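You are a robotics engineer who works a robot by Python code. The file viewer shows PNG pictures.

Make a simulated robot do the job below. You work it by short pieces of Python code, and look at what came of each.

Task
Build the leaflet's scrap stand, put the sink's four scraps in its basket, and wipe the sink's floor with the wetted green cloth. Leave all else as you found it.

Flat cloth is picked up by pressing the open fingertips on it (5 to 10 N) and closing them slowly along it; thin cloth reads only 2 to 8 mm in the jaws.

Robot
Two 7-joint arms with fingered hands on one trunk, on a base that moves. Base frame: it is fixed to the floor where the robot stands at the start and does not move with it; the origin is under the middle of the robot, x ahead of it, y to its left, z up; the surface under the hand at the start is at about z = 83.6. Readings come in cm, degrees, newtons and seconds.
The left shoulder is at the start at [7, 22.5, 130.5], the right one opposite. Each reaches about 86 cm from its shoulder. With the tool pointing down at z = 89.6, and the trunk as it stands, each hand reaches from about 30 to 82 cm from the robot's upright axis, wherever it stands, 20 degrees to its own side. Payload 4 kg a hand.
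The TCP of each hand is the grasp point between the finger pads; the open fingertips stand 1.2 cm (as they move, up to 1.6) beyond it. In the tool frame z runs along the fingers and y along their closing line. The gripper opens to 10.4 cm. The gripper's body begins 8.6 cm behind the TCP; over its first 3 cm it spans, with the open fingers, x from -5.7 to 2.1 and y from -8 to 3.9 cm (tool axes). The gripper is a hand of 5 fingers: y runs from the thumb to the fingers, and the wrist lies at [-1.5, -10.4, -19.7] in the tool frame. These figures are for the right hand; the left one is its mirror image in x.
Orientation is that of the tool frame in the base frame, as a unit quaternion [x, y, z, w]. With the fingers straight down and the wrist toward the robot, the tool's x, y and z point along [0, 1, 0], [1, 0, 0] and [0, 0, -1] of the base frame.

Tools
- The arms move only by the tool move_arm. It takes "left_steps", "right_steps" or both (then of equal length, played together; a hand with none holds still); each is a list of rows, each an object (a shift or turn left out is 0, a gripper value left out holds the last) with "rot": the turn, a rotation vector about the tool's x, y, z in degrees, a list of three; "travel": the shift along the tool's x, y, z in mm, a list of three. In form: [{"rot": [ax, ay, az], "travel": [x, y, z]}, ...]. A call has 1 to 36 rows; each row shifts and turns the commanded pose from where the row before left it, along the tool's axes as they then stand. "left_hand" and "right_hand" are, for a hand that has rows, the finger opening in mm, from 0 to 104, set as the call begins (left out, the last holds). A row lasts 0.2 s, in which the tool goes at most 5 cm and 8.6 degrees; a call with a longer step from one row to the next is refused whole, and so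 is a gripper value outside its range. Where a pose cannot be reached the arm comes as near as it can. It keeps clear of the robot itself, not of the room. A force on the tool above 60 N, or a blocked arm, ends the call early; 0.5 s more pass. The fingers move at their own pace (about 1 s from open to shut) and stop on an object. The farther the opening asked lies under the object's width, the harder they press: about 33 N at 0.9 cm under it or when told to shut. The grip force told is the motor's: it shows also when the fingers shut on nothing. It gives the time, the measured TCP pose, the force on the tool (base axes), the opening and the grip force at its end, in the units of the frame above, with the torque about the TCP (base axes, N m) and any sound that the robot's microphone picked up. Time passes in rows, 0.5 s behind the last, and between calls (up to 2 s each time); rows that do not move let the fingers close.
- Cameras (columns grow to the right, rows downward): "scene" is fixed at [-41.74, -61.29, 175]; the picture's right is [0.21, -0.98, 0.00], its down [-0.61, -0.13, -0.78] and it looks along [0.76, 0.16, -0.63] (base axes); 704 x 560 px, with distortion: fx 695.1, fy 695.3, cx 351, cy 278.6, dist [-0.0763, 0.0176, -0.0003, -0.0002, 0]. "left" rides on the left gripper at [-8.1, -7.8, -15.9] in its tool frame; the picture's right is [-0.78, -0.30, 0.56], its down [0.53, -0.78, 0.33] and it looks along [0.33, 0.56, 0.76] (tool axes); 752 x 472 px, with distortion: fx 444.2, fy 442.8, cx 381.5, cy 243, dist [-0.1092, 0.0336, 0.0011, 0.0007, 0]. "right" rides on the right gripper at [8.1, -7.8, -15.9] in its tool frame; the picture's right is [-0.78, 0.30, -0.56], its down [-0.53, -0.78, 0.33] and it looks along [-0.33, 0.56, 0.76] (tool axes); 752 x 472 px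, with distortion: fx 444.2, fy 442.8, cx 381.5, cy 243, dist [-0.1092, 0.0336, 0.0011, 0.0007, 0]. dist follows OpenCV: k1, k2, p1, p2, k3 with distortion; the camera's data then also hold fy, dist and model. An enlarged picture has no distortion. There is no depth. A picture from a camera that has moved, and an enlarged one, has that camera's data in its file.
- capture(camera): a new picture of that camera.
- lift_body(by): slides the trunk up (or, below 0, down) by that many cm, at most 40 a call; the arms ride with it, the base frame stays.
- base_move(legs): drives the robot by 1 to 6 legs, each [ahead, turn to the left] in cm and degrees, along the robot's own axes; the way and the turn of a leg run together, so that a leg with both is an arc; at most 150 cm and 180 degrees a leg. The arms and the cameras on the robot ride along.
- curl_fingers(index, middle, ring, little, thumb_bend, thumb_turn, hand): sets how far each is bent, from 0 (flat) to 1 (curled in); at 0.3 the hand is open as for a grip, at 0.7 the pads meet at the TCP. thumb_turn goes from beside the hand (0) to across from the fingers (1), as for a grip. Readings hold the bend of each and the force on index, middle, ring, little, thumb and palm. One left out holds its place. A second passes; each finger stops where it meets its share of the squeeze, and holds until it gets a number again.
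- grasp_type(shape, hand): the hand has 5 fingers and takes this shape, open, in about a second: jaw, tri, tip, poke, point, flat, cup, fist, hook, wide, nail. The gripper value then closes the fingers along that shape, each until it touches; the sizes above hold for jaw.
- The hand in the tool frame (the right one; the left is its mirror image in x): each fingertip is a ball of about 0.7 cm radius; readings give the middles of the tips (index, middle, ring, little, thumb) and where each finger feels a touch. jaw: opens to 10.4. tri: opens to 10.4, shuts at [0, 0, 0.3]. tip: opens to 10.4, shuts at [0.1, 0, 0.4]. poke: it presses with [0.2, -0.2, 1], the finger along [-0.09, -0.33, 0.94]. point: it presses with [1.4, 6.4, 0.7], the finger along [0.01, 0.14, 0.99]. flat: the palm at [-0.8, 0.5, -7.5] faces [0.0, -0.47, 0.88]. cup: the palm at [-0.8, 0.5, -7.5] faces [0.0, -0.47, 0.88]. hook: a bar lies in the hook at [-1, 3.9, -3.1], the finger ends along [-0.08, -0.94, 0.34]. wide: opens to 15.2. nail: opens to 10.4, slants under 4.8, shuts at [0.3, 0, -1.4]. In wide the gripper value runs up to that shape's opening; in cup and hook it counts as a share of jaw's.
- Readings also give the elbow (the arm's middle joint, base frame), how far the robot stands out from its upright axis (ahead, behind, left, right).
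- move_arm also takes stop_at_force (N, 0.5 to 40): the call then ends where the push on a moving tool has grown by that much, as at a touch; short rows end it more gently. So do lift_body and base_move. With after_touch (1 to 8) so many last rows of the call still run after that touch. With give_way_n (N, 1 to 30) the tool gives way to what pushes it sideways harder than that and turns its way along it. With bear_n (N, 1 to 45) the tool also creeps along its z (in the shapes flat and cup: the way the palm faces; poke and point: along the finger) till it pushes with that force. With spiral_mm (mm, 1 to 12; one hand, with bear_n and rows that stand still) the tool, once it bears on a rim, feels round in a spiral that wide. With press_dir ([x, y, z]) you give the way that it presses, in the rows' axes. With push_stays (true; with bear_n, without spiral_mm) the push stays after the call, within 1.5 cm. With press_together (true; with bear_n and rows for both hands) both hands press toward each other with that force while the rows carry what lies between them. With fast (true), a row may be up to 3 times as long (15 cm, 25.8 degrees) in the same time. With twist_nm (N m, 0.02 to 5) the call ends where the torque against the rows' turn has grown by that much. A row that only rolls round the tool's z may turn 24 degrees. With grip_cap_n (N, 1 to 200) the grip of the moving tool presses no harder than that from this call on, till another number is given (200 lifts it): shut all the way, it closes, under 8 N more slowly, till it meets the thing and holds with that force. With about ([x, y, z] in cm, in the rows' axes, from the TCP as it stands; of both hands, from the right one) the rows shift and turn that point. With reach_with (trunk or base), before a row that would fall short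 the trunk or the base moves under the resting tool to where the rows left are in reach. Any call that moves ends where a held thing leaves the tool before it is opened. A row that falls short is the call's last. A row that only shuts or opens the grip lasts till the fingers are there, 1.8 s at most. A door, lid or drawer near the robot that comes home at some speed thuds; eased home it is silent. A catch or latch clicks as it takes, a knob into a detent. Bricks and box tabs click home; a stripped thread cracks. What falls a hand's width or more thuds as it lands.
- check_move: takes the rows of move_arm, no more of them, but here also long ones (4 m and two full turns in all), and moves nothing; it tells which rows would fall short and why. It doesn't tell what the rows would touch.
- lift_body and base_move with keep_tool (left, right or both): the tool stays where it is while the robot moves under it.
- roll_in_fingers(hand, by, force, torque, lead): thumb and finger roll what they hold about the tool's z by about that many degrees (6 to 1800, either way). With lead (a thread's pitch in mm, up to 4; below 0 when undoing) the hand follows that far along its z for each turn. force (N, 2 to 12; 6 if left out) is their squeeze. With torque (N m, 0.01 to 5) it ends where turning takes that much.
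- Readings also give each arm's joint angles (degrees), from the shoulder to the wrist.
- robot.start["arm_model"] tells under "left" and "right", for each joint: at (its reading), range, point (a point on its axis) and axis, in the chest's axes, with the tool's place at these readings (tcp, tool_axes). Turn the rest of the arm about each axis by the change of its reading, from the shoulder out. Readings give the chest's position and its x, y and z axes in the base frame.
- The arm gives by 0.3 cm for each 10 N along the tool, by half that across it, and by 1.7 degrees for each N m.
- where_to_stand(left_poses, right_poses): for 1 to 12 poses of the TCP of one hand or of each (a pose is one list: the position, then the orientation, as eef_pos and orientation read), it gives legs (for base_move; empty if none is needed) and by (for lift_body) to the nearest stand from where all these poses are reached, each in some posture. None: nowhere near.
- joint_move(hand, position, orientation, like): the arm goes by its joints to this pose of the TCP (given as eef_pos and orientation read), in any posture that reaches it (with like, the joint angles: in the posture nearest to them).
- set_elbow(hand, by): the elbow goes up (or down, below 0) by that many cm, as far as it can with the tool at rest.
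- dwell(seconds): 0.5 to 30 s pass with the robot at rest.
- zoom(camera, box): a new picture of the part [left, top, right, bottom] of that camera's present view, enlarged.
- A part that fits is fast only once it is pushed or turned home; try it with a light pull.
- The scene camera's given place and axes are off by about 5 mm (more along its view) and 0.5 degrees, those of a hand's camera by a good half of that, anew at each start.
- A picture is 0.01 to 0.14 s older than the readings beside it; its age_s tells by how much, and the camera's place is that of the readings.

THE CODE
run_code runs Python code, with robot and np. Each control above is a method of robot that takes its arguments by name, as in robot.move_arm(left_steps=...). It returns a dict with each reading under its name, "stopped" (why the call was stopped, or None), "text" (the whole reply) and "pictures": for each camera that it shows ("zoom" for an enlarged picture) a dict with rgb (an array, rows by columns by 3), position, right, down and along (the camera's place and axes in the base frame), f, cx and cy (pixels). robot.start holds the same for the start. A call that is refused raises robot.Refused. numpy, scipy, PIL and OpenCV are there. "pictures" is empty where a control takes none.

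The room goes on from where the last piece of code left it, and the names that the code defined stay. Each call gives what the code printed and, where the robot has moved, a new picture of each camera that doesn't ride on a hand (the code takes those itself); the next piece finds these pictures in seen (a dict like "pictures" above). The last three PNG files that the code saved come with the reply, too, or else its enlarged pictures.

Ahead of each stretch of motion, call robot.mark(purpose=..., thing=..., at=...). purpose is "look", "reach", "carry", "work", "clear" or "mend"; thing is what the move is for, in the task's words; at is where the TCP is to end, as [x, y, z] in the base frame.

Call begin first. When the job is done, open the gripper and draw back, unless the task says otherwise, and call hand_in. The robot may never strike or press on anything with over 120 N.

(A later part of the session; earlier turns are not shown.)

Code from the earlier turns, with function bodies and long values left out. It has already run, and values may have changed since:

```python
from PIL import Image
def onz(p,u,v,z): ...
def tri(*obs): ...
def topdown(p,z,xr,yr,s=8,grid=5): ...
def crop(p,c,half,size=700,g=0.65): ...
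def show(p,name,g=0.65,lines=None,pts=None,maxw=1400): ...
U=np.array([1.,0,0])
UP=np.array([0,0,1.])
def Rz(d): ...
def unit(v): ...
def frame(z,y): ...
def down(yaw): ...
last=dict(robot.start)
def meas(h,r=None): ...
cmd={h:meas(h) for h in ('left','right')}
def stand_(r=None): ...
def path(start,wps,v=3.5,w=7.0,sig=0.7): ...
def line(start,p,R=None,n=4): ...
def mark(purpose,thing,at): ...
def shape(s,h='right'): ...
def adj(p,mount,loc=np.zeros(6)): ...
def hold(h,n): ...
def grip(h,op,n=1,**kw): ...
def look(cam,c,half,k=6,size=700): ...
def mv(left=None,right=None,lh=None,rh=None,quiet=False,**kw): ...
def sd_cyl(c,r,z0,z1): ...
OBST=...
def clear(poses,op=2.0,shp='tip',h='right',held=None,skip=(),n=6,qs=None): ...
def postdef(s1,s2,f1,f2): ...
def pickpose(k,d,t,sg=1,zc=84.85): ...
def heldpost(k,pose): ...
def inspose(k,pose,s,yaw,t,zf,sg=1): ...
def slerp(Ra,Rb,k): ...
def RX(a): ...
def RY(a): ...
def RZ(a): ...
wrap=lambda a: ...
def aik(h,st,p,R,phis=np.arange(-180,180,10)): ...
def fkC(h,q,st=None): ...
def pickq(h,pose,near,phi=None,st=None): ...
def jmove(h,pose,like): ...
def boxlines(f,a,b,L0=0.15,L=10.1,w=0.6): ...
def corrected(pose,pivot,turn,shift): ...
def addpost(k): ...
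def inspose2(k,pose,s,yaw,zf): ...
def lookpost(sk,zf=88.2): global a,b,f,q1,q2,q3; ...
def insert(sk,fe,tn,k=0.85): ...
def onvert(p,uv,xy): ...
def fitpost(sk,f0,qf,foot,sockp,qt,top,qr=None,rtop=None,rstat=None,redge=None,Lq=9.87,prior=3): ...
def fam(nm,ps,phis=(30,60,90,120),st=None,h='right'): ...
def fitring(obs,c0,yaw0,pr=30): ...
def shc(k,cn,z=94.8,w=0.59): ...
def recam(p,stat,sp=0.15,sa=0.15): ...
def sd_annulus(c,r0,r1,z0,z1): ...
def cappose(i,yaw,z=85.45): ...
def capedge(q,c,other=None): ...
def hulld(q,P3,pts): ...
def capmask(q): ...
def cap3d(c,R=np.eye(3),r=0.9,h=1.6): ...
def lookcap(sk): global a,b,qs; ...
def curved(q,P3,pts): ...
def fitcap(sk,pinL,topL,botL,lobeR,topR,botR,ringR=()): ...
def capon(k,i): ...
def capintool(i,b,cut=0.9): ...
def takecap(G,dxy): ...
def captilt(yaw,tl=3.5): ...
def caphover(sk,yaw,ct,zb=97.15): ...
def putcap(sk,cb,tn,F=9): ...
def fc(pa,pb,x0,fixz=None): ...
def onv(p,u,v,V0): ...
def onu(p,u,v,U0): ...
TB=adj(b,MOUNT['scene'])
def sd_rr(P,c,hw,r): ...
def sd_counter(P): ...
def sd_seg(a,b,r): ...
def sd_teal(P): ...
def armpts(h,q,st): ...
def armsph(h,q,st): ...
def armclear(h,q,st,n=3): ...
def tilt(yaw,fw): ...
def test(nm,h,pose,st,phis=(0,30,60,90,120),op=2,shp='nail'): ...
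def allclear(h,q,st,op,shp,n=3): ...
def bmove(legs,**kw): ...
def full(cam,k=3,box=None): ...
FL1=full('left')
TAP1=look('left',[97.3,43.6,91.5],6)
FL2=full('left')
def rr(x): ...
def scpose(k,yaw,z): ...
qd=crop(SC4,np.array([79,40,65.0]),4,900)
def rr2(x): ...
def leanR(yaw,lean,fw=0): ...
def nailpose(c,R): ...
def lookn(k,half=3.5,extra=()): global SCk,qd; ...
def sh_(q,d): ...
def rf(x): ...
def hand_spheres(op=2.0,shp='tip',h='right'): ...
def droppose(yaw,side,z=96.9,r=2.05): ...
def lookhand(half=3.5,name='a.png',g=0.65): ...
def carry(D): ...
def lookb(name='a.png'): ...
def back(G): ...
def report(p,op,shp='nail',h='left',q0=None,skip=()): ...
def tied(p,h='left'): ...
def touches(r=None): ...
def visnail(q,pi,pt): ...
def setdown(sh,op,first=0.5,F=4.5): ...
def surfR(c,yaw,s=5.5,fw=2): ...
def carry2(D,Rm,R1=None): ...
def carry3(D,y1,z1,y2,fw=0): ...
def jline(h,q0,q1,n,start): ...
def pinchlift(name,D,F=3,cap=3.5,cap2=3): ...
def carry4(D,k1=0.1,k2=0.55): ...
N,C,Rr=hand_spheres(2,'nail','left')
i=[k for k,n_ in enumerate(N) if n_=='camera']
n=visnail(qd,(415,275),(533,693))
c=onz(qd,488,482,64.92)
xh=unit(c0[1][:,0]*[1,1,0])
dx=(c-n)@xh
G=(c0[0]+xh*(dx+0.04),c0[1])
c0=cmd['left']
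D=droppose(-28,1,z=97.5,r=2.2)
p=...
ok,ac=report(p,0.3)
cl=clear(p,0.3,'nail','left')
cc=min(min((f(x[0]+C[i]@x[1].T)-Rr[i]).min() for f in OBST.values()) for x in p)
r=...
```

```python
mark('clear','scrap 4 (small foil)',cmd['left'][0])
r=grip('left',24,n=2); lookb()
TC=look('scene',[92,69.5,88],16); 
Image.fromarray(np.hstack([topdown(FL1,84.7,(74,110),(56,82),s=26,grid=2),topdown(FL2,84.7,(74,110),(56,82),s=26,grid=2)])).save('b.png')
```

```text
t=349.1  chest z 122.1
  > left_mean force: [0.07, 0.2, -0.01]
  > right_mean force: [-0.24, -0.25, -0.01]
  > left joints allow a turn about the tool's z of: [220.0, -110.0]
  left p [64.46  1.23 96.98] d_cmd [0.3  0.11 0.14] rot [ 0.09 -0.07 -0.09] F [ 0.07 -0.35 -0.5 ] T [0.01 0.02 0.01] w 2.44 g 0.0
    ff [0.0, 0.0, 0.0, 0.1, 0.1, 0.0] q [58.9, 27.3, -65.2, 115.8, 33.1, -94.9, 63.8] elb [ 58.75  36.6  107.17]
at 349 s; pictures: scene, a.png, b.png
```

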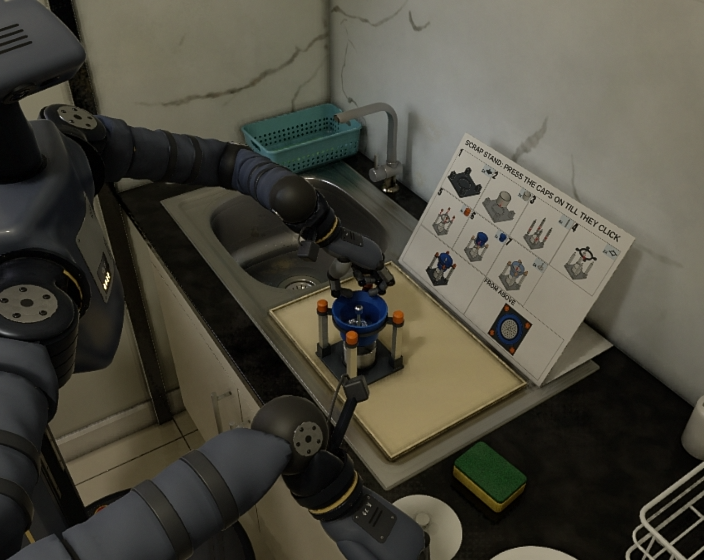

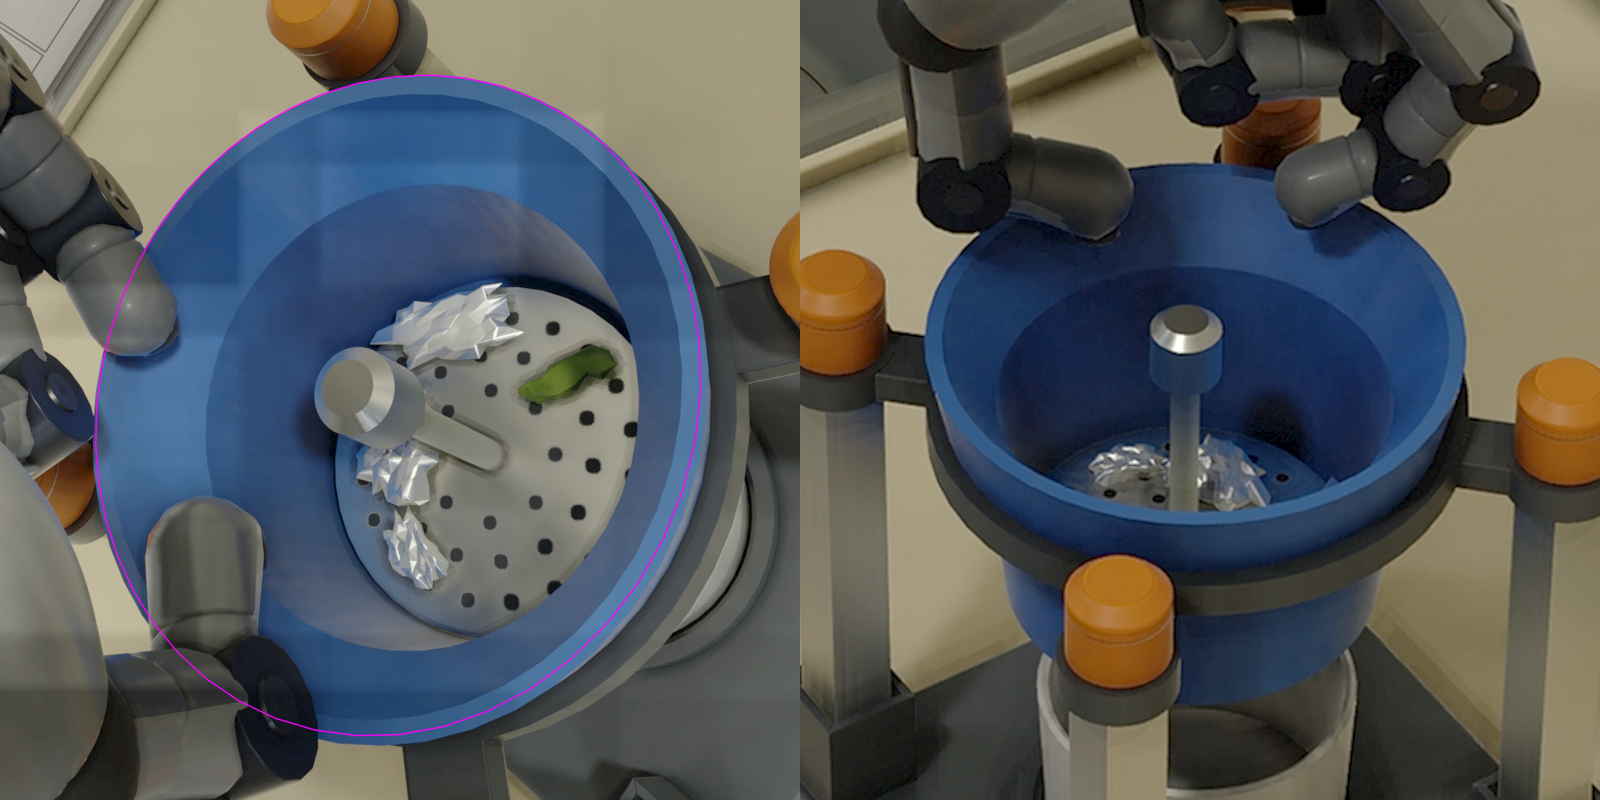

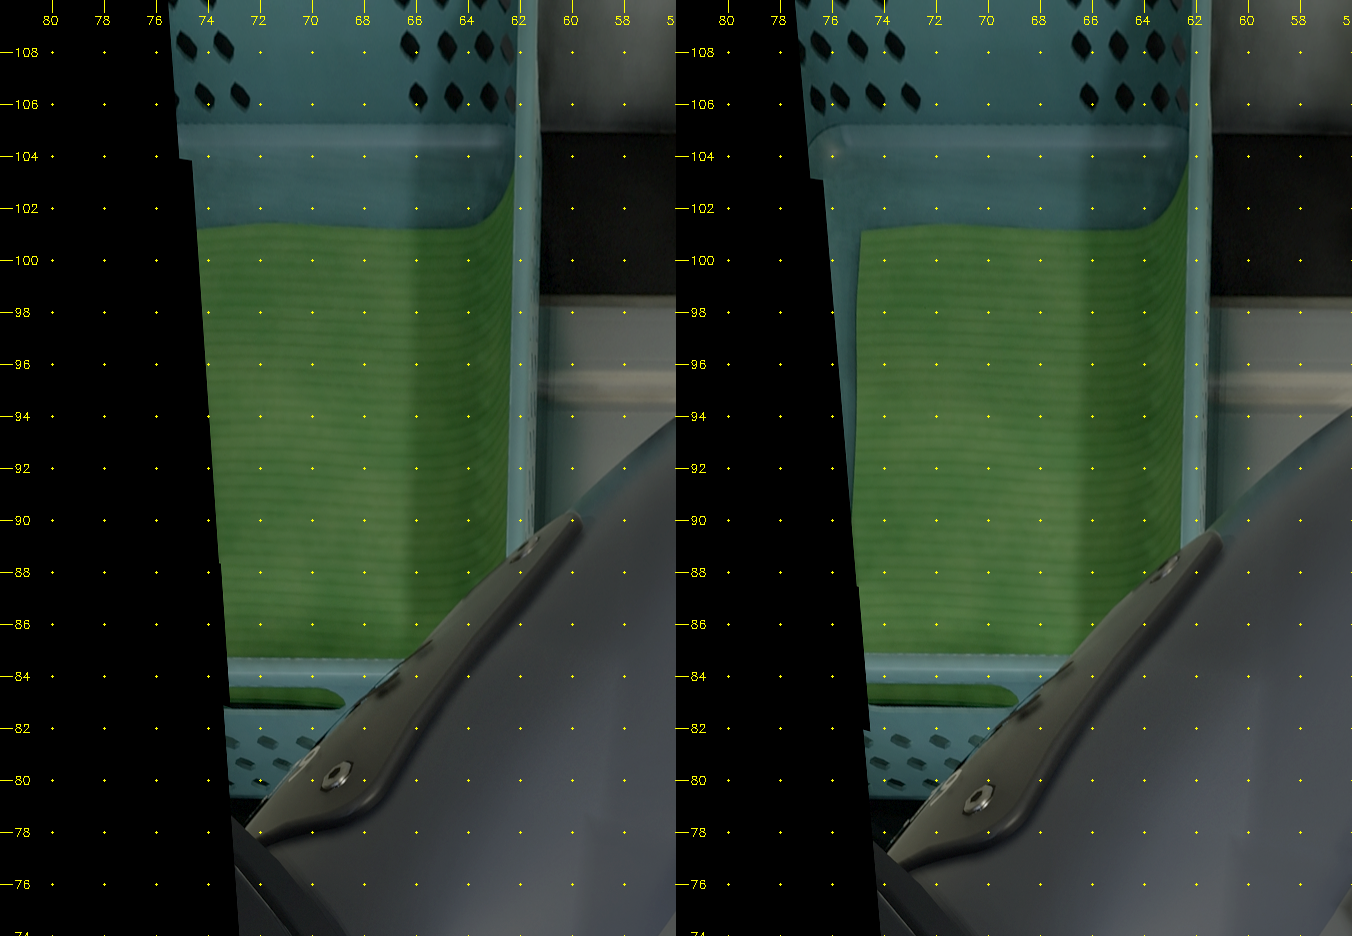

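```python
s_=stand_(); cmd['left']=(cmd['left'][0]+0.7*(meas('left')[0]-cmd['left'][0]),cmd['left'][1]); c0=cmd['left']
for u_,yaw in [(88.5,10),(89.5,15),(90.5,15)]:
    Gc=(np.array([u_,68,85.6]),down(yaw)); test('cloth','left',Gc,s_,op=9,shp='jaw',phis=(45,))
    p=path(c0,[(c0[0]+UP*4,c0[1]),(np.array([69,25,103]),down(-15)),(np.array([76,55,102]),down(0)),(Gc[0]+UP*12.5+np.array([-2,-1,0]),Gc[1])],v=4.5,sig=0.9)
    report(p+line(p[-1],Gc[0],n=4),9,'jaw')
print('tap',tri((adj(TB,np.zeros(6)),915,397),(crop(TAP1,np.array([97.3,43.6,91.0]),6,900),468,205)),tri((TB,913,480),(crop(TAP1,np.array([97.3,43.6,91.0]),6,900),460,450)),tri((TB,898,518),(crop(TAP1,np.array([97.3,43.6,91.0]),6,900),472,587)))
s=FL1['rgb'].shape[1]/1800
print('spout end',tri((TB,677,177),(FL1,800*s,143*s)),'outlet',tri((TB,716,203),(FL1,783*s,152*s)))
def tapR(psi,pitch): z=Rz(psi)@np.array([np.cos(np.radians(pitch)),0,-np.sin(np.radians(pitch))]); return frame(z,Rz(psi-90)@U)
for hd,z in [(30,116),(34,114)]:
    st=(15,15,hd,z)
    for psi,pi in [(50,30),(65,35)]: test('tap h%d psi%d'%(hd,psi),'right',(np.array([97.4,43.55,93.6]),tapR(psi,pi)),st,op=1.6,shp='tip',phis=(90,120))
    test('wet','left',(np.array([85.5,45,86]),tilt(-5,35)),st,op=0.5,shp='jaw',phis=(30,60,90))
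```

```text
cloth d 61.6 [('counter', (0.7, 'thumbtip', 0)), ('teal', (2.4, 'thumb', 0))]
    [ 45  30  56   5  40  51 -53 -14  38] [(6.3, 'wallL', 'fore'), (8.8, 'teal', 'fore')]
24 every row is in reach
left 
[('pinFL', (-0.15, 'thumbtip', 0)), ('basket', (0.23, 'thumbtip', 0)), ('counter', (0.7, 'thumbtip', 23)), ('lobeFL', (0.72, 'thumbtip', 0))]
(5.9, 'wallL', 'upper', 12) err 0.02 margin 13.0 [ 40.  69. -45.  40.  86. -39.  -6.   0.] elbow [ 49.34  58.37 113.09]
cloth d 62.0 [('counter', (0.7, 'thumbtip', 0)), ('teal', (2.42, 'f3', 0))]
    [ 45  33  56   1  37  47 -51  -7  35] [(7.3, 'wallL', 'fore'), (8.8, 'teal', 'fore')]
25 every row is in reach
left 
[('pinFL', (-0.17, 'thumbtip', 0)), ('basket', (0.22, 'thumbtip', 0)), ('counter', (0.7, 'thumbtip', 24)), ('lobeFL', (0.7, 'thumbtip', 0))]
(5.9, 'wallL', 'upper', 13) err 0.02 margin 13.0 [ 42.  67. -43.  37.  78. -40.   1.   0.] elbow [ 50.28  57.37 112.51]
cloth d 62.8 [('counter', (0.7, 'thumbtip', 0)), ('teal', (2.42, 'f3', 0))]
    [ 45  40  56  -4  31  49 -49  -9  29] [(7.3, 'wallL', 'fore'), (8.8, 'teal', 'fore')]
25 every row is in reach
left 
[('pinFL', (-0.16, 'thumbtip', 0)), ('basket', (0.22, 'thumbtip', 0)), ('counter', (0.7, 'thumbtip', 24)), ('lobeFL', (0.7, 'thumbtip', 0))]
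(5.9, 'wallL', 'upper', 12) err 0.02 margin 13.0 [ 46.  63. -41.  31.  76. -42.  -4.   0.] elbow [ 51.72  55.85 112.06]
tap (array([97.1 , 43.51, 94.71]), [0.13, 0.13]) (array([97.09, 43.49, 91.01]), [0.11, 0.11]) (array([96.36, 43.5 , 89.43]), [0.02, 0.02])
spout end (array([ 85.84,  42.63, 107.32]), [0.03, 0.03]) outlet (array([ 87.45,  42.55, 106.  ]), [0.12, 0.12])
tap h30 psi50 d 60.8 [('lever', (0.39, 'thumbtip', 0)), ('column', (0.68, 'f0tip', 0))]
    [ 90  77  12 -92  45  15 -52 158  14] [(6.7, 'spout', 'fore'), (7.5, 'pinFL', 'upper')]
    [ 120   88    9 -122   45   34  -48  172    0] [(6.7, 'spout', 'fore'), (12.1, 'pinFL', 'upper')]
tap h30 psi65 d 60.2 [('column', (0.38, 'f0tip', 0)), ('lever', (0.38, 'thumbtip', 0))]
    [ 90  79  18 -91  47  26 -39 139  33] [(7.3, 'basket', 'upper'), (7.4, 'pinBL', 'fore')]
    [ 120   90   15 -122   47   38  -32  157   15] [(7.4, 'spout', 'fore'), (12.4, 'pinFL', 'upper')]
wet d 60.4 [('counter', (4.92, 'f2tip', 0)), ('tapbody', (8.86, 'f0', 0))]
    [ 30  52  -4 -40  47  38 -20 -10  19] [(7.4, 'counter', 'fore'), (14.7, 'teal', 'fore')]
    [ 60  61   2 -68  47  31 -13  25  25] [(8.8, 'counter', 'fore'), (14.6, 'teal', 'fore')]
    [ 90  72   4 -96  47  -3 -10  88  27] [(9.9, 'counter', 'fore'), (14.6, 'teal', 'fore')]
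tap h34 psi50 d 58.8 [('lever', (0.39, 'thumbtip', 0)), ('column', (0.68, 'f0tip', 0))]
    [ 90  79  21 -91  55  16 -57 158  14] [(6.2, 'pinBL', 'upper'), (6.3, 'pinFL', 'upper')]
tap h34 psi65 d 58.3 [('column', (0.38, 'f0tip', 0)), ('lever', (0.38, 'thumbtip', 0))]
    [ 90  80  27 -90  57  26 -43 140  32] [(5.9, 'pinBL', 'upper'), (6.2, 'basket', 'upper')]
    [ 120   94   23 -123   57   37  -36  160   12] [(7.4, 'spout', 'fore'), (11.9, 'pinFL', 'upper')]
wet d 61.3 [('counter', (4.92, 'f2tip', 0)), ('tapbody', (8.86, 'f0', 0))]
    [ 30  56 -10 -42  41  42 -20 -14  13] [(7.5, 'counter', 'fore'), (14.7, 'teal', 'fore')]
    [ 60  64  -4 -69  41  43 -13  14  19] [(8.7, 'counter', 'fore'), (14.6, 'teal', 'fore')]
    [ 90  74  -3 -97  41  14  -7  72  20] [(9.7, 'counter', 'fore'), (14.6, 'teal', 'fore')]
at 349 s; pictures: scene
```

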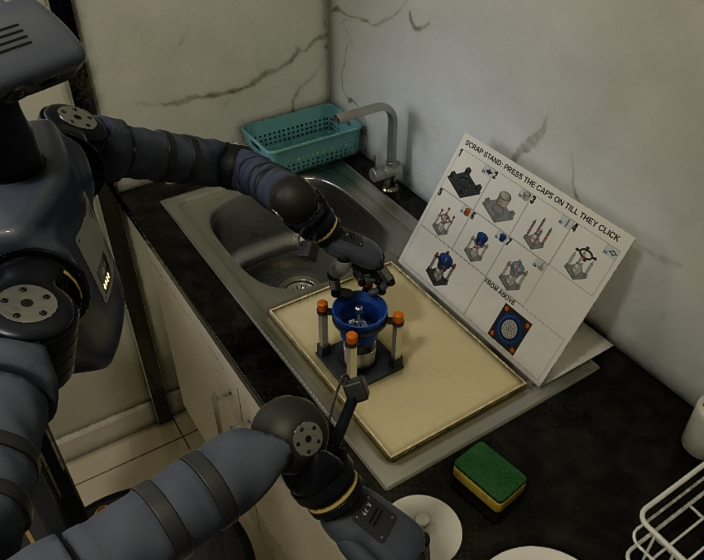

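```python
OBST['spout']=sd_seg((86.8,42.65,107.2),(100,43.5,107.0),1.6); OBST['lever']=sd_seg((97.1,43.5,90),(97.1,43.5,94.4),0.38); OBST['tapbody']=sd_seg((97.8,43.5,89.3),(103,43.6,89.3),2.0)
Gc=(np.array([89.8,68,85.6]),down(14))
p=path(c0,[(c0[0]+UP*4,c0[1]),(np.array([69,25,103]),down(-15)),(np.array([77,55,102]),down(2)),(Gc[0]+UP*11.5+np.array([-1,-0.5,0]),Gc[1])],v=4.6,sig=0.9)
ok,ac=report(p,2.4); print(clear(p[-1:],10.4,'jaw','left',n=3))
mark('reach','green cloth',Gc[0])
r=mv(left=p); r=shape('jaw','left'); print(armclear('left',r['left_joint angles'],stand_()))
FL5=full('left'); show(FL5,'a.png',maxw=1600)
Image.fromarray(topdown(FL5,84.7,(74,110),(56,82),s=26,grid=2)).save('b.png')
```

```text
20 every row is in reach
left 
[('basket', (1.27, 'f0tip', 0)), ('knob', (2.06, 'thumbtip', 0)), ('ringtop', (2.52, 'f0tip', 0)), ('pinFL', (2.55, 'thumbtip', 0))]
(5.9, 'wallL', 'upper', 13) err 0.02 margin 13.0 [ 47.  78. -42.  53.  74. -53.   9.   0.] elbow [ 47.79  60.62 117.41]
[('wallL', (4.21, 'f3', 0)), ('teal', (5.17, 'thumbtip', 0)), ('wallB', (9.69, 'f0', 0))]
t=353.6  chest z 122.3
  > left joints allow a turn about the tool's z of: [30.0, -80.0]
  left p [88.63 67.34 96.94] d_cmd [-0.17 -0.16 -0.16] rot [-0.11  0.03  0.08] F [-1.2  -0.21  0.5 ] T [-0.03 -0.03  0.  ] w 2.44 g 0.0
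    ff [0.1, 0.0, 0.1, 0.0, 0.0, 0.1] q [49.1, 77.9, -46.2, 53.5, 75.8, -51.7, 9.7] elb [ 47.9   60.68 117.96]
t=354.5  chest z 122.3
  left p [88.66 67.32 96.92] d_cmd [-0.14 -0.18 -0.18] rot [-0.11  0.03  0.08] F [ 0.57 -0.57 -0.2 ] T [-0.03 -0.03 -0.02] w 10.01 g 0.2
    ff [0.1, 0.0, 0.0, 0.0, 0.0, 0.1] q [49.1, 77.9, -46.2, 53.6, 75.7, -51.7, 9.8] elb [ 47.9   60.68 117.96]
tips [[-0.6, 5.8, 0.29], [1.11, 5.47, 0.51], [2.86, 5.47, 0.11], [4.3, 4.71, -1.4], [-0.16, -5.71, 0.18]] bend [0.31, 0.33, 0.34, 0.42, 0.32, 0.97]
[(7.8, 'wallL', 'fore'), (20.1, 'teal', 'fore'), (20.8, 'spout', 'fore')]
at 354 s; pictures: scene, a.png, b.png
```

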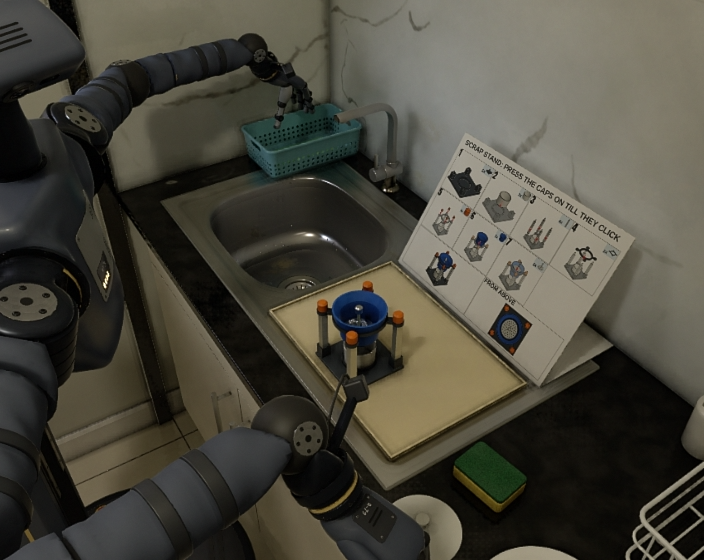

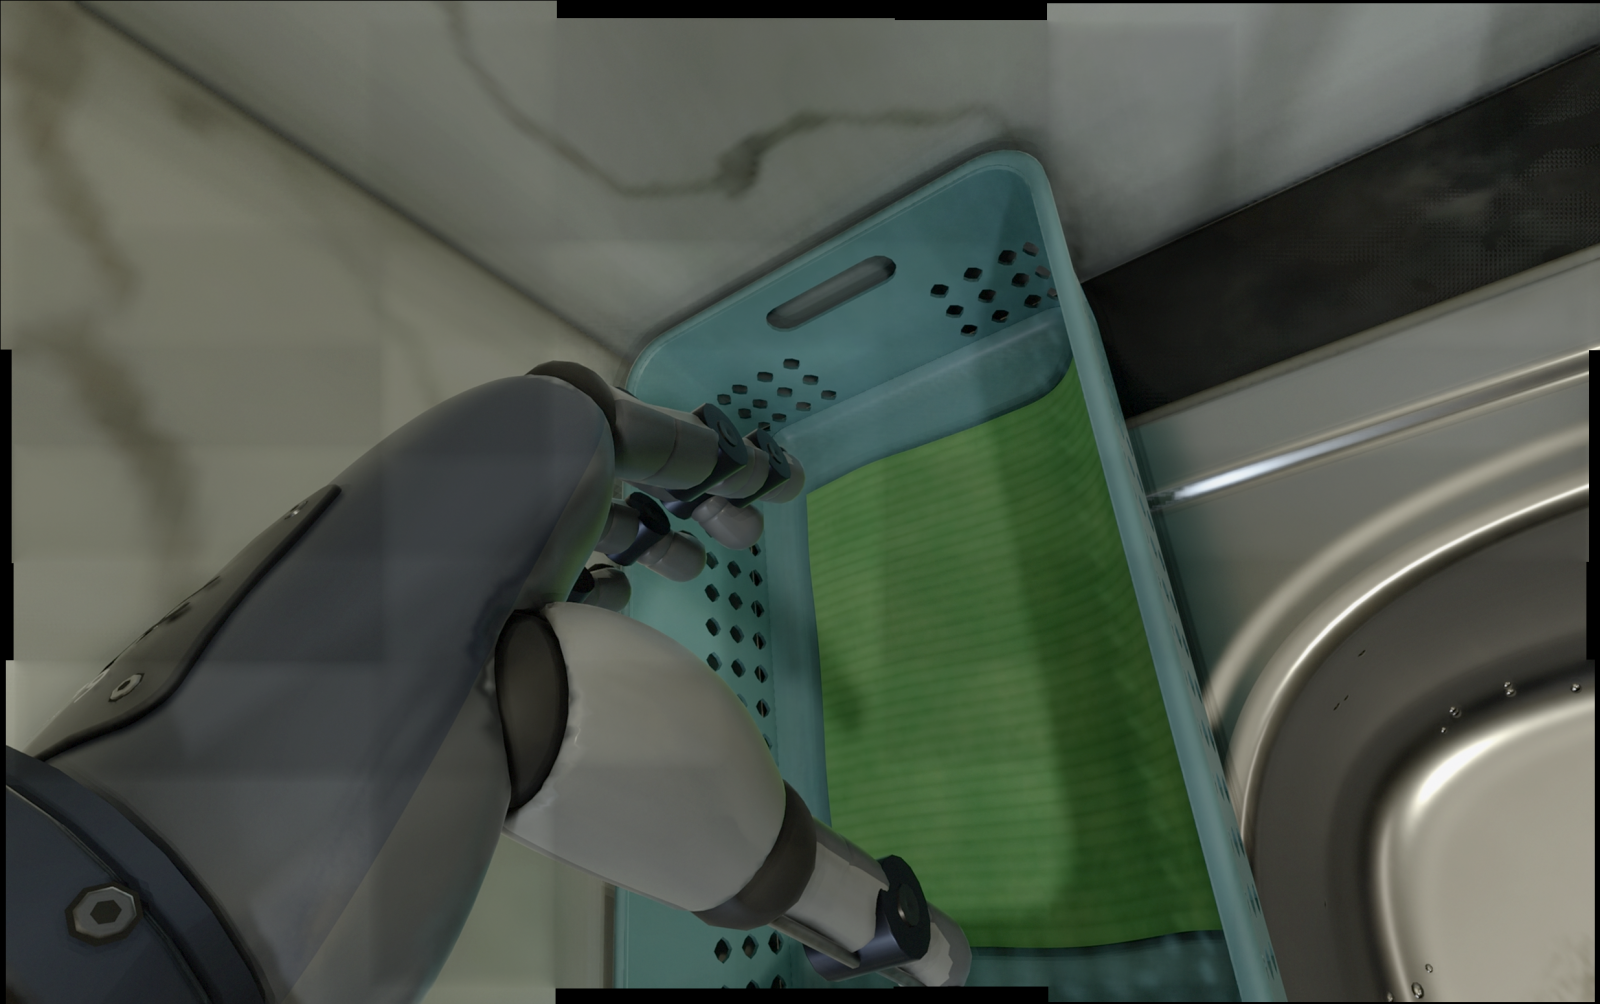

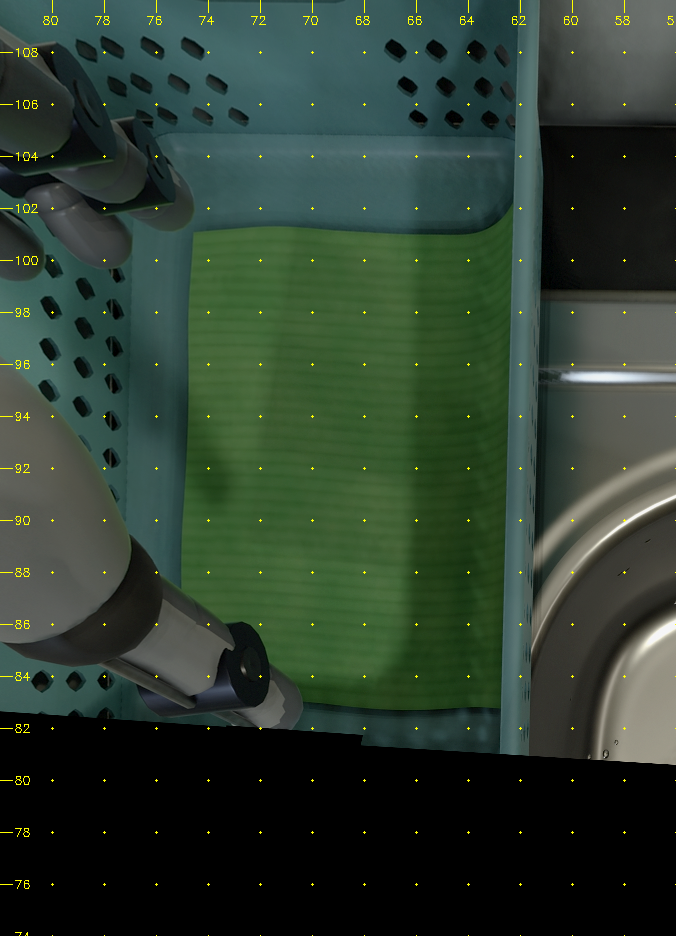

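```python
Gc=(np.array([90.6,67.6,87.0]),down(13)); c0=cmd['left']
p=path(c0,[(Gc[0]+UP*5,Gc[1]),Gc],v=3,sig=0.6); report(p+[(Gc[0]-UP*1.6,Gc[1])],8.4,'jaw')
r=mv(left=p,lh=84,quiet=True)
r=mv(left=line(cmd['left'],Gc[0]-UP*2.2,n=5),stop_at_force=3)
r=mv(left=hold('left',3),bear_n=7); print(r['left_fingertips'])
pr,Rr=meas('left'); a=look('left',pr,9,k=3); show(crop(a,pr,9,800),'a.png')
```

```text
7 every row is in reach
left 
[('counter', (0.5, 'thumbtip', 6)), ('teal', (2.99, 'f3', 6)), ('wallL', (4.3, 'f3', 3)), ('wallB', (8.66, 'f0', 6))]
(7.3, 'wallL', 'fore', 2) err 0.01 margin 29.0 [ 47.  64. -45.  31.  80. -40.  -6.   0.] elbow [ 51.79  56.13 112.4 ]
t=357.4 STOPPED: stopped in row 4 (left hand): the force on the tool changed by as much as was asked; the commanded pose now lies on the row's line, as far along as the tool got chest z 122.3
  > left joints allow a turn about the tool's z of: [0.0, -60.0]
  > stopped in row 4 (left hand): the force on the tool changed by as much as was asked; the commanded pose now lies on the row's line, as far along as the tool got
  left p [90.42 67.47 85.94] d_cmd [-0.18 -0.13 -0.  ] rot [0.   0.   0.31] F [ 0.42 -0.71  0.6 ] T [-0.02 -0.04 -0.02] w 8.44 g 0.1
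    ff [0.1, 0.1, 0.0, 0.1, 0.1, 0.1] q [46.2, 64.1, -44.0, 32.9, 78.7, -41.2, -4.3] elb [ 51.48  56.2  112.76]
t=358.2  chest z 122.3
  > left_mean force: [0.12, 0.08, 3.55]
  > right_mean force: [0.09, -0.48, 0.0]
  > left joints allow a turn about the tool's z of: [0.0, -60.0]
  left p [90.47 67.44 85.78] d_cmd [0. 0. 0.] rot [ 0.08 -0.14 -0.1 ] F [-0.28 -0.57  5.5 ] T [ 0.02 -0.06  0.01] w 8.42 g 0.0
    ff [0.1, 0.0, 0.1, 0.1, 0.0, 0.0] q [45.9, 64.0, -43.7, 32.7, 79.2, -40.8, -5.3] elb [ 51.56  56.09 112.42]
[[-0.61, 4.87, 0.4], [1.03, 4.95, 0.43], [2.6, 4.96, 0.0], [4.32, 5.02, -1.49], [-0.08, -5.05, 0.27]]
at 358 s; pictures: scene, a.png
```

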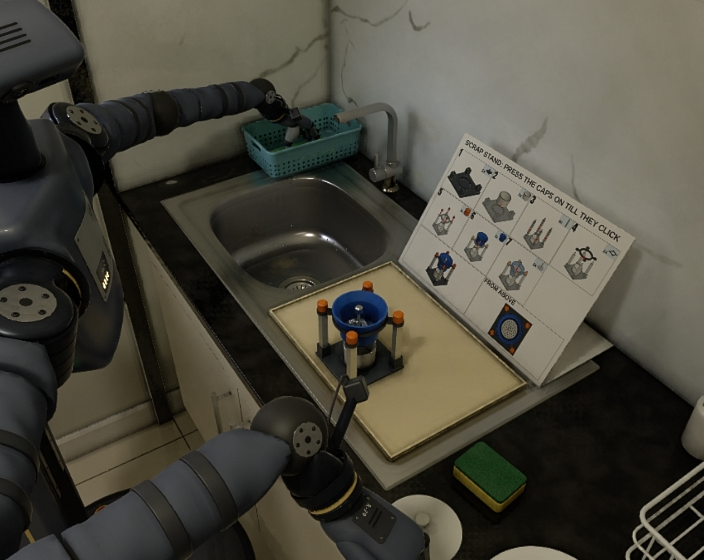

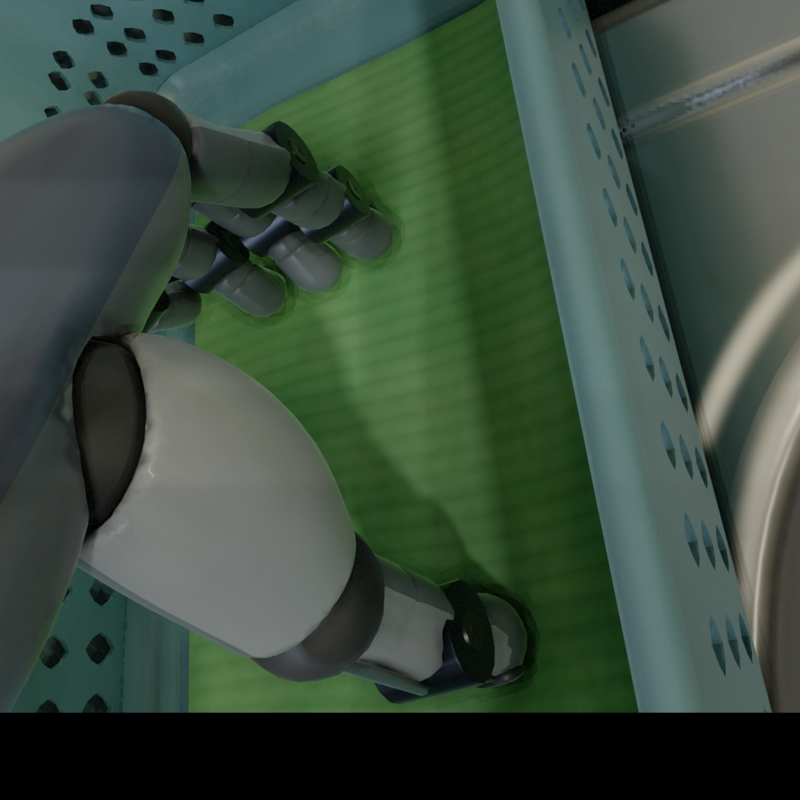

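```python
import inspect
print(meas('left'))
print(last.get('text','')[:2500] if isinstance(last,dict) else last)
```

```text
(array([90.47, 67.44, 85.78]), array([[-0.22,  0.97,  0.  ],
       [ 0.97,  0.22,  0.  ],
       [ 0.  ,  0.  , -1.  ]]))
time_s: 358.2
left_eef_pos: [111.66, -16.28, 85.78]
left_orientation: [0.875, 0.484, 0.001, 0.001]
left_ft_force: [-0.6, -0.2, 5.5]
left_mean force: [0.12, 0.08, 3.55]
left_ft_torque: [-0.03, -0.06, 0.01]
left_width: 8.42
left_gripper_force: 0.0
left_shape: jaw
left_bend: [0.38, 0.38, 0.38, 0.38, 0.38, 0.98]
left_finger forces: [0.1, 0.0, 0.1, 0.1, 0.0, 0.0]
left_fingertips: [[-0.61, 4.87, 0.4], [1.03, 4.95, 0.43], [2.6, 4.96, 0.0], [4.32, 5.02, -1.49], [-0.08, -5.05, 0.27]]
left_joint angles: [45.9, 64.0, -43.7, 32.7, 79.2, -40.8, -5.3]
left_elbow: [76.12, 3.2, 112.42]
right_eef_pos: [-4.32, -57.9, 102.67]
right_orientation: [0.99, -0.139, 0.002, 0.0]
right_ft_force: [0.5, 0.3, -0.3]
right_mean force: [0.09, -0.48, 0.0]
right_ft_torque: [0.01, 0.0, 0.0]
right_width: 3.41
right_gripper_force: 0.1
right_shape: tip
right_bend: [0.57, 0.93, 0.95, 0.96, 0.57, 1.0]
right_finger forces: [0.1, 0.1, 0.0, 0.0, 0.1, 0.0]
right_fingertips: [[-0.06, 2.26, 0.49], [-0.89, -0.37, -4.71], [-2.52, -0.72, -5.41], [-3.57, -0.81, -6.11], [0.01, -2.27, 0.31]]
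right_joint angles: [72.1, 95.7, -72.9, 126.2, 55.5, -77.3, 75.5]
right_elbow: [-26.87, -28.04, 123.23]
left joints allow a turn about the tool's z of: [0.0, -60.0]
trunk travel left (down, up): [-71.8, 22.2]
robot x, y, heading: [21.52, -0.38, -66.1]
stands out: [57.7, 27.0, 83.2, 62.3]
chest position: [21.06, 0.01, 122.33]
chest axes: [[0.4081, -0.9129, 0.0005], [0.9129, 0.4081, 0.0008], [-0.0009, 0.0001, 1.0]]
at 358 s; pictures: none, as the robot has not moved
```

```python
p=full('left',2); show(p,'l.png')
s=look('scene',(90,67,86),18); show(s,'s.png')
```

```text
at 358 s; pictures: l.png, s.png
```

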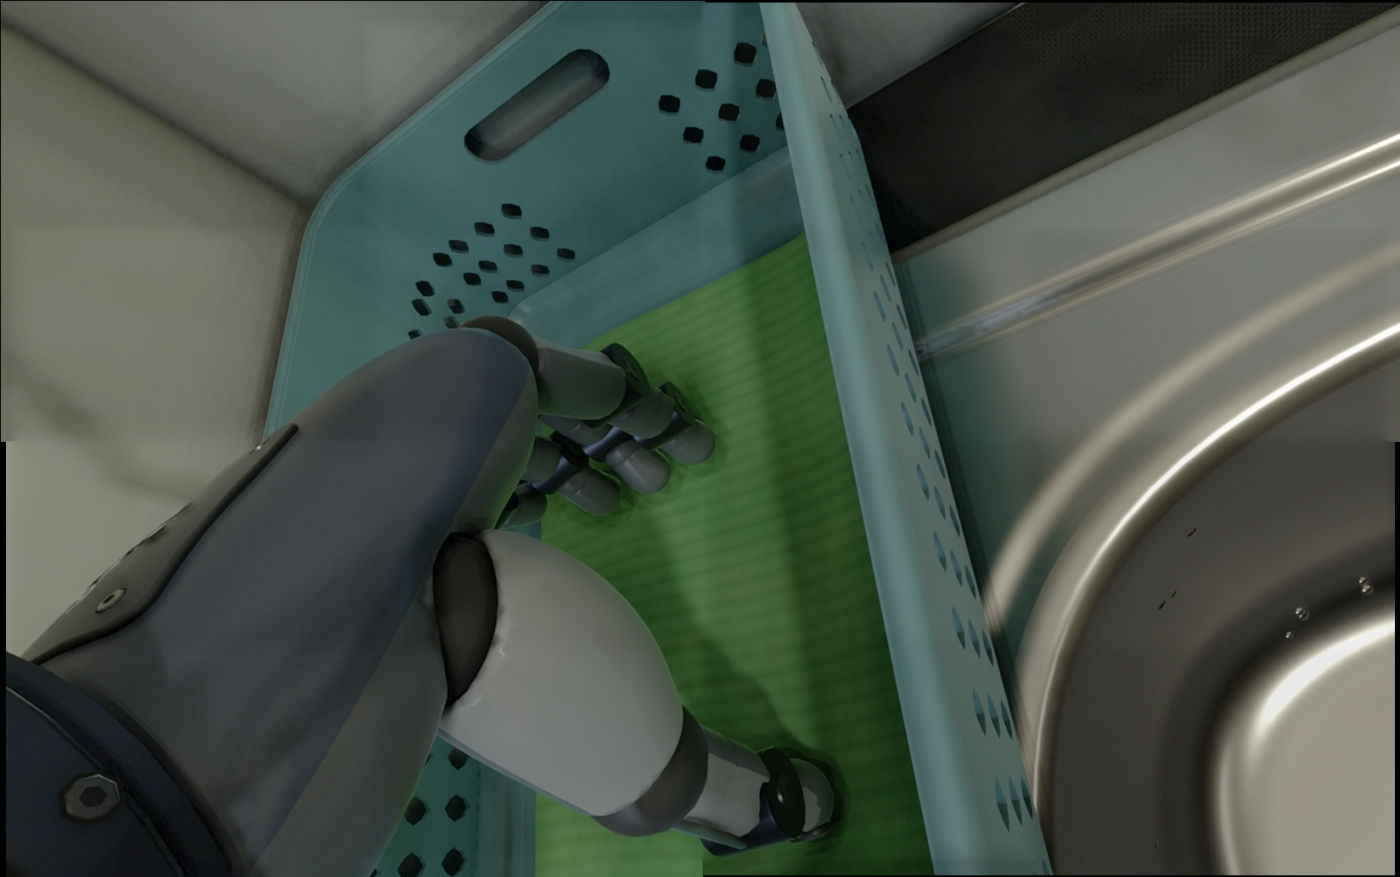

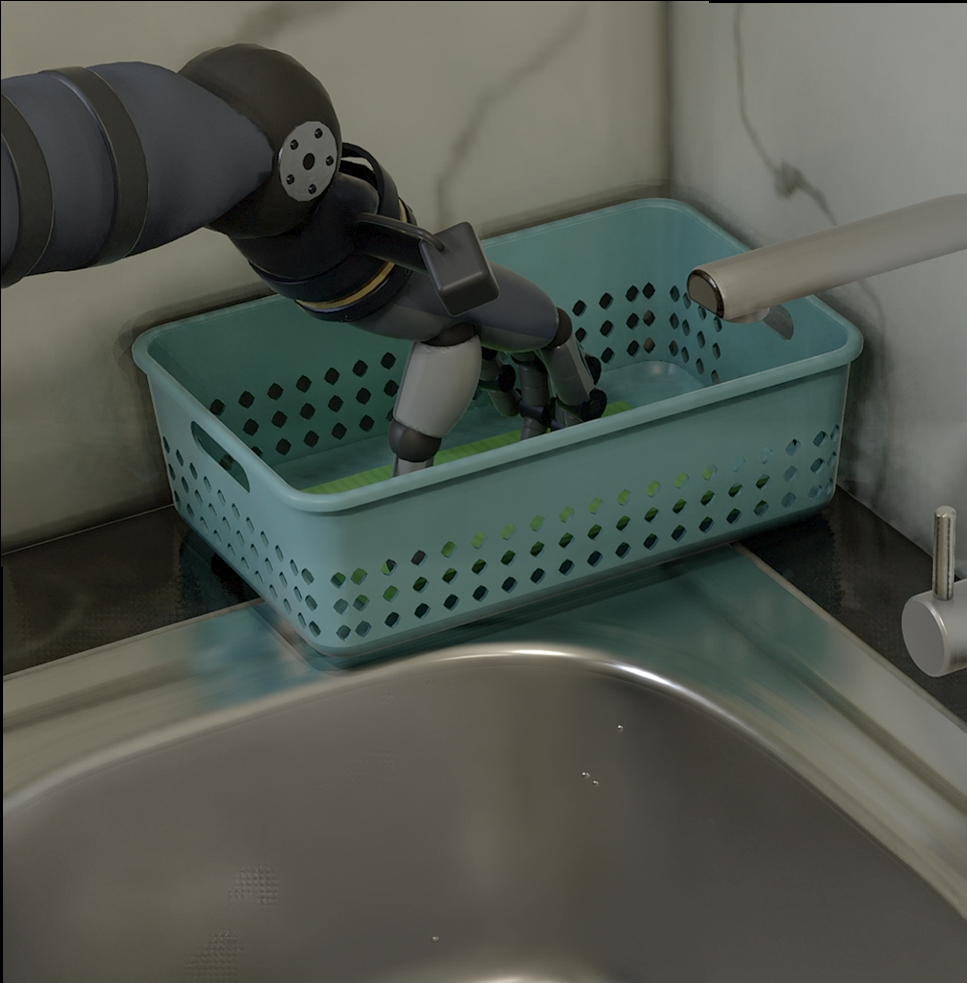

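```python
mark('reach','green cloth',cmd['left'][0])
r=mv(left=hold('left',8),lh=0,bear_n=7,grip_cap_n=7.5)
print(r['left_fingertips'],r['left_finger forces'],r['left_width'],r['left_gripper_force'])
p=full('left',2); show(p,'l.png')
```

```text
t=360.3  chest z 122.3
  > left_mean force: [0.23, -0.25, 6.8]
  > right_mean force: [-0.14, -0.05, 0.2]
  > left joints allow a turn about the tool's z of: [0.0, -60.0]
  left p [90.47 67.46 85.8 ] d_cmd [0. 0. 0.] rot [ 0.02 -0.36 -0.1 ] F [0.99 0.42 5.8 ] T [ 0.01 -0.08  0.  ] w 4.28 g 0.0
    ff [0.0, 0.0, 0.1, 0.1, 0.0, 0.0] q [45.8, 64.0, -43.5, 32.6, 79.3, -40.8, -5.5] elb [ 51.56  56.09 112.42]
[[-0.6, 2.67, 0.38], [1.06, 2.57, 0.38], [2.73, 1.89, -0.09], [4.27, 4.34, -1.31], [0.01, -3.07, 0.35]] [0.0, 0.0, 0.1, 0.1, 0.0, 0.0] 4.28 0.0
at 363 s; pictures: scene, l.png
```

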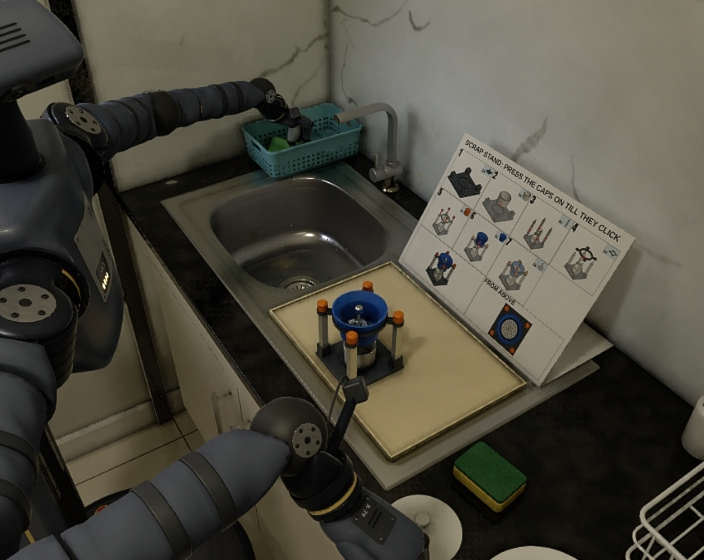

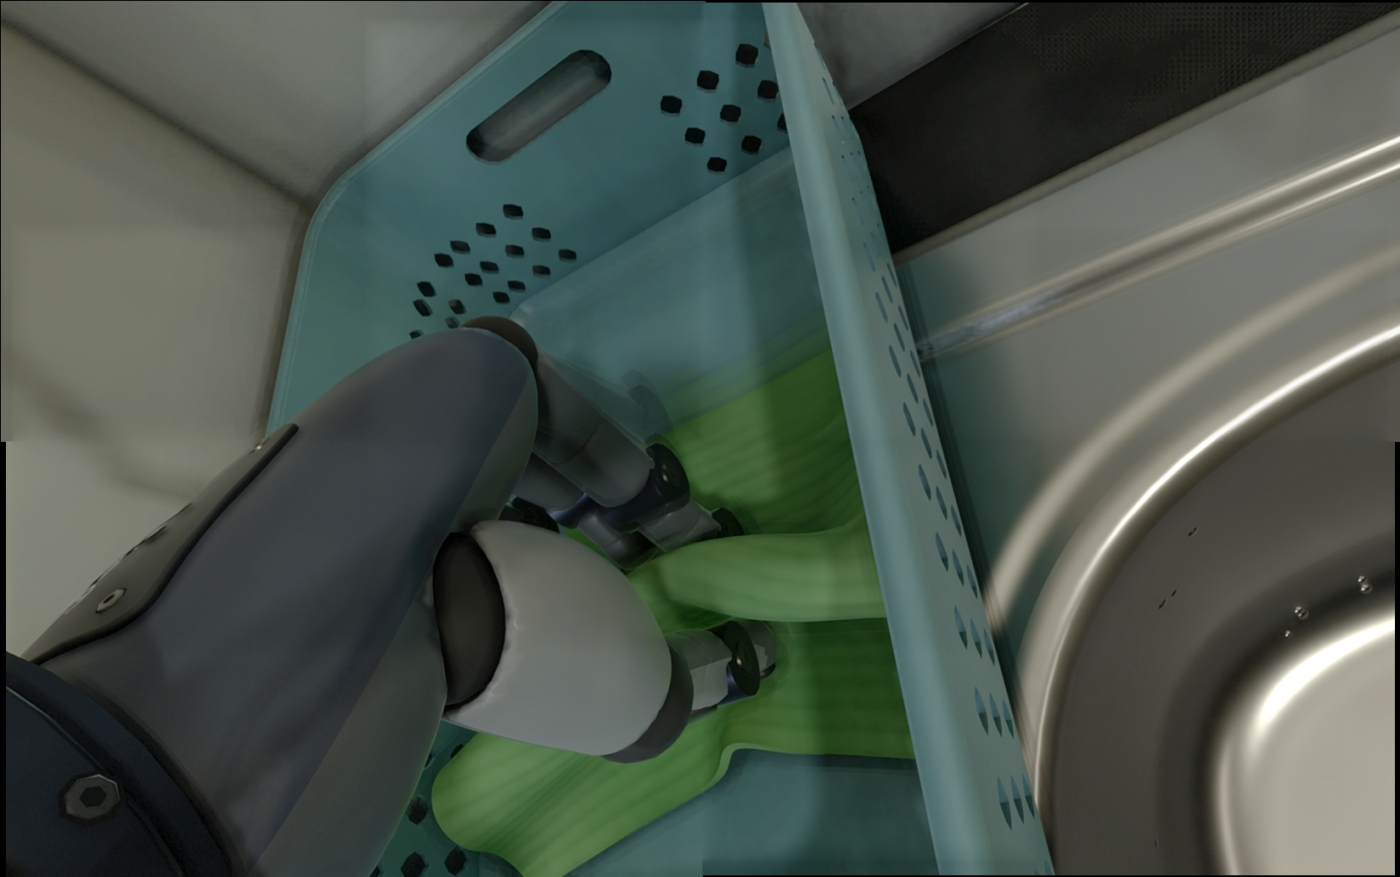

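```python
p=full('left',2); show(p,'l0.png')
r=mv(left=hold('left',4),lh=0,bear_n=6,grip_cap_n=30)
print(r['left_fingertips'],r['left_finger forces'],r['left_width'],r['left_gripper_force'])
p=full('left',2); show(p,'l.png')
```

```text
t=363.6  chest z 122.3
  > left_mean force: [-0.02, 0.64, 6.55]
  > right_mean force: [-0.35, -0.25, 0.32]
  > left joints allow a turn about the tool's z of: [0.0, -60.0]
  left p [90.43 67.48 85.85] d_cmd [0. 0. 0.] rot [ 0.08 -0.14 -0.1 ] F [-1.7   0.28  6.2 ] T [ 0.06  0.06 -0.01] w 0.0 g 30.4
    ff [0.0, 0.0, 0.0, 0.0, 0.0, 0.0] q [46.2, 63.8, -43.6, 32.3, 79.1, -41.1, -5.6] elb [ 51.4   56.34 112.49]
[[-0.78, 0.2, 0.48], [1.0, 0.14, 0.37], [2.68, 0.01, -0.01], [4.19, 4.08, -1.17], [0.03, -1.14, 0.41]] [0.0, 0.0, 0.0, 0.0, 0.0, 0.0] 0.0 30.4
at 364 s; pictures: scene, l0.png, l.png
```

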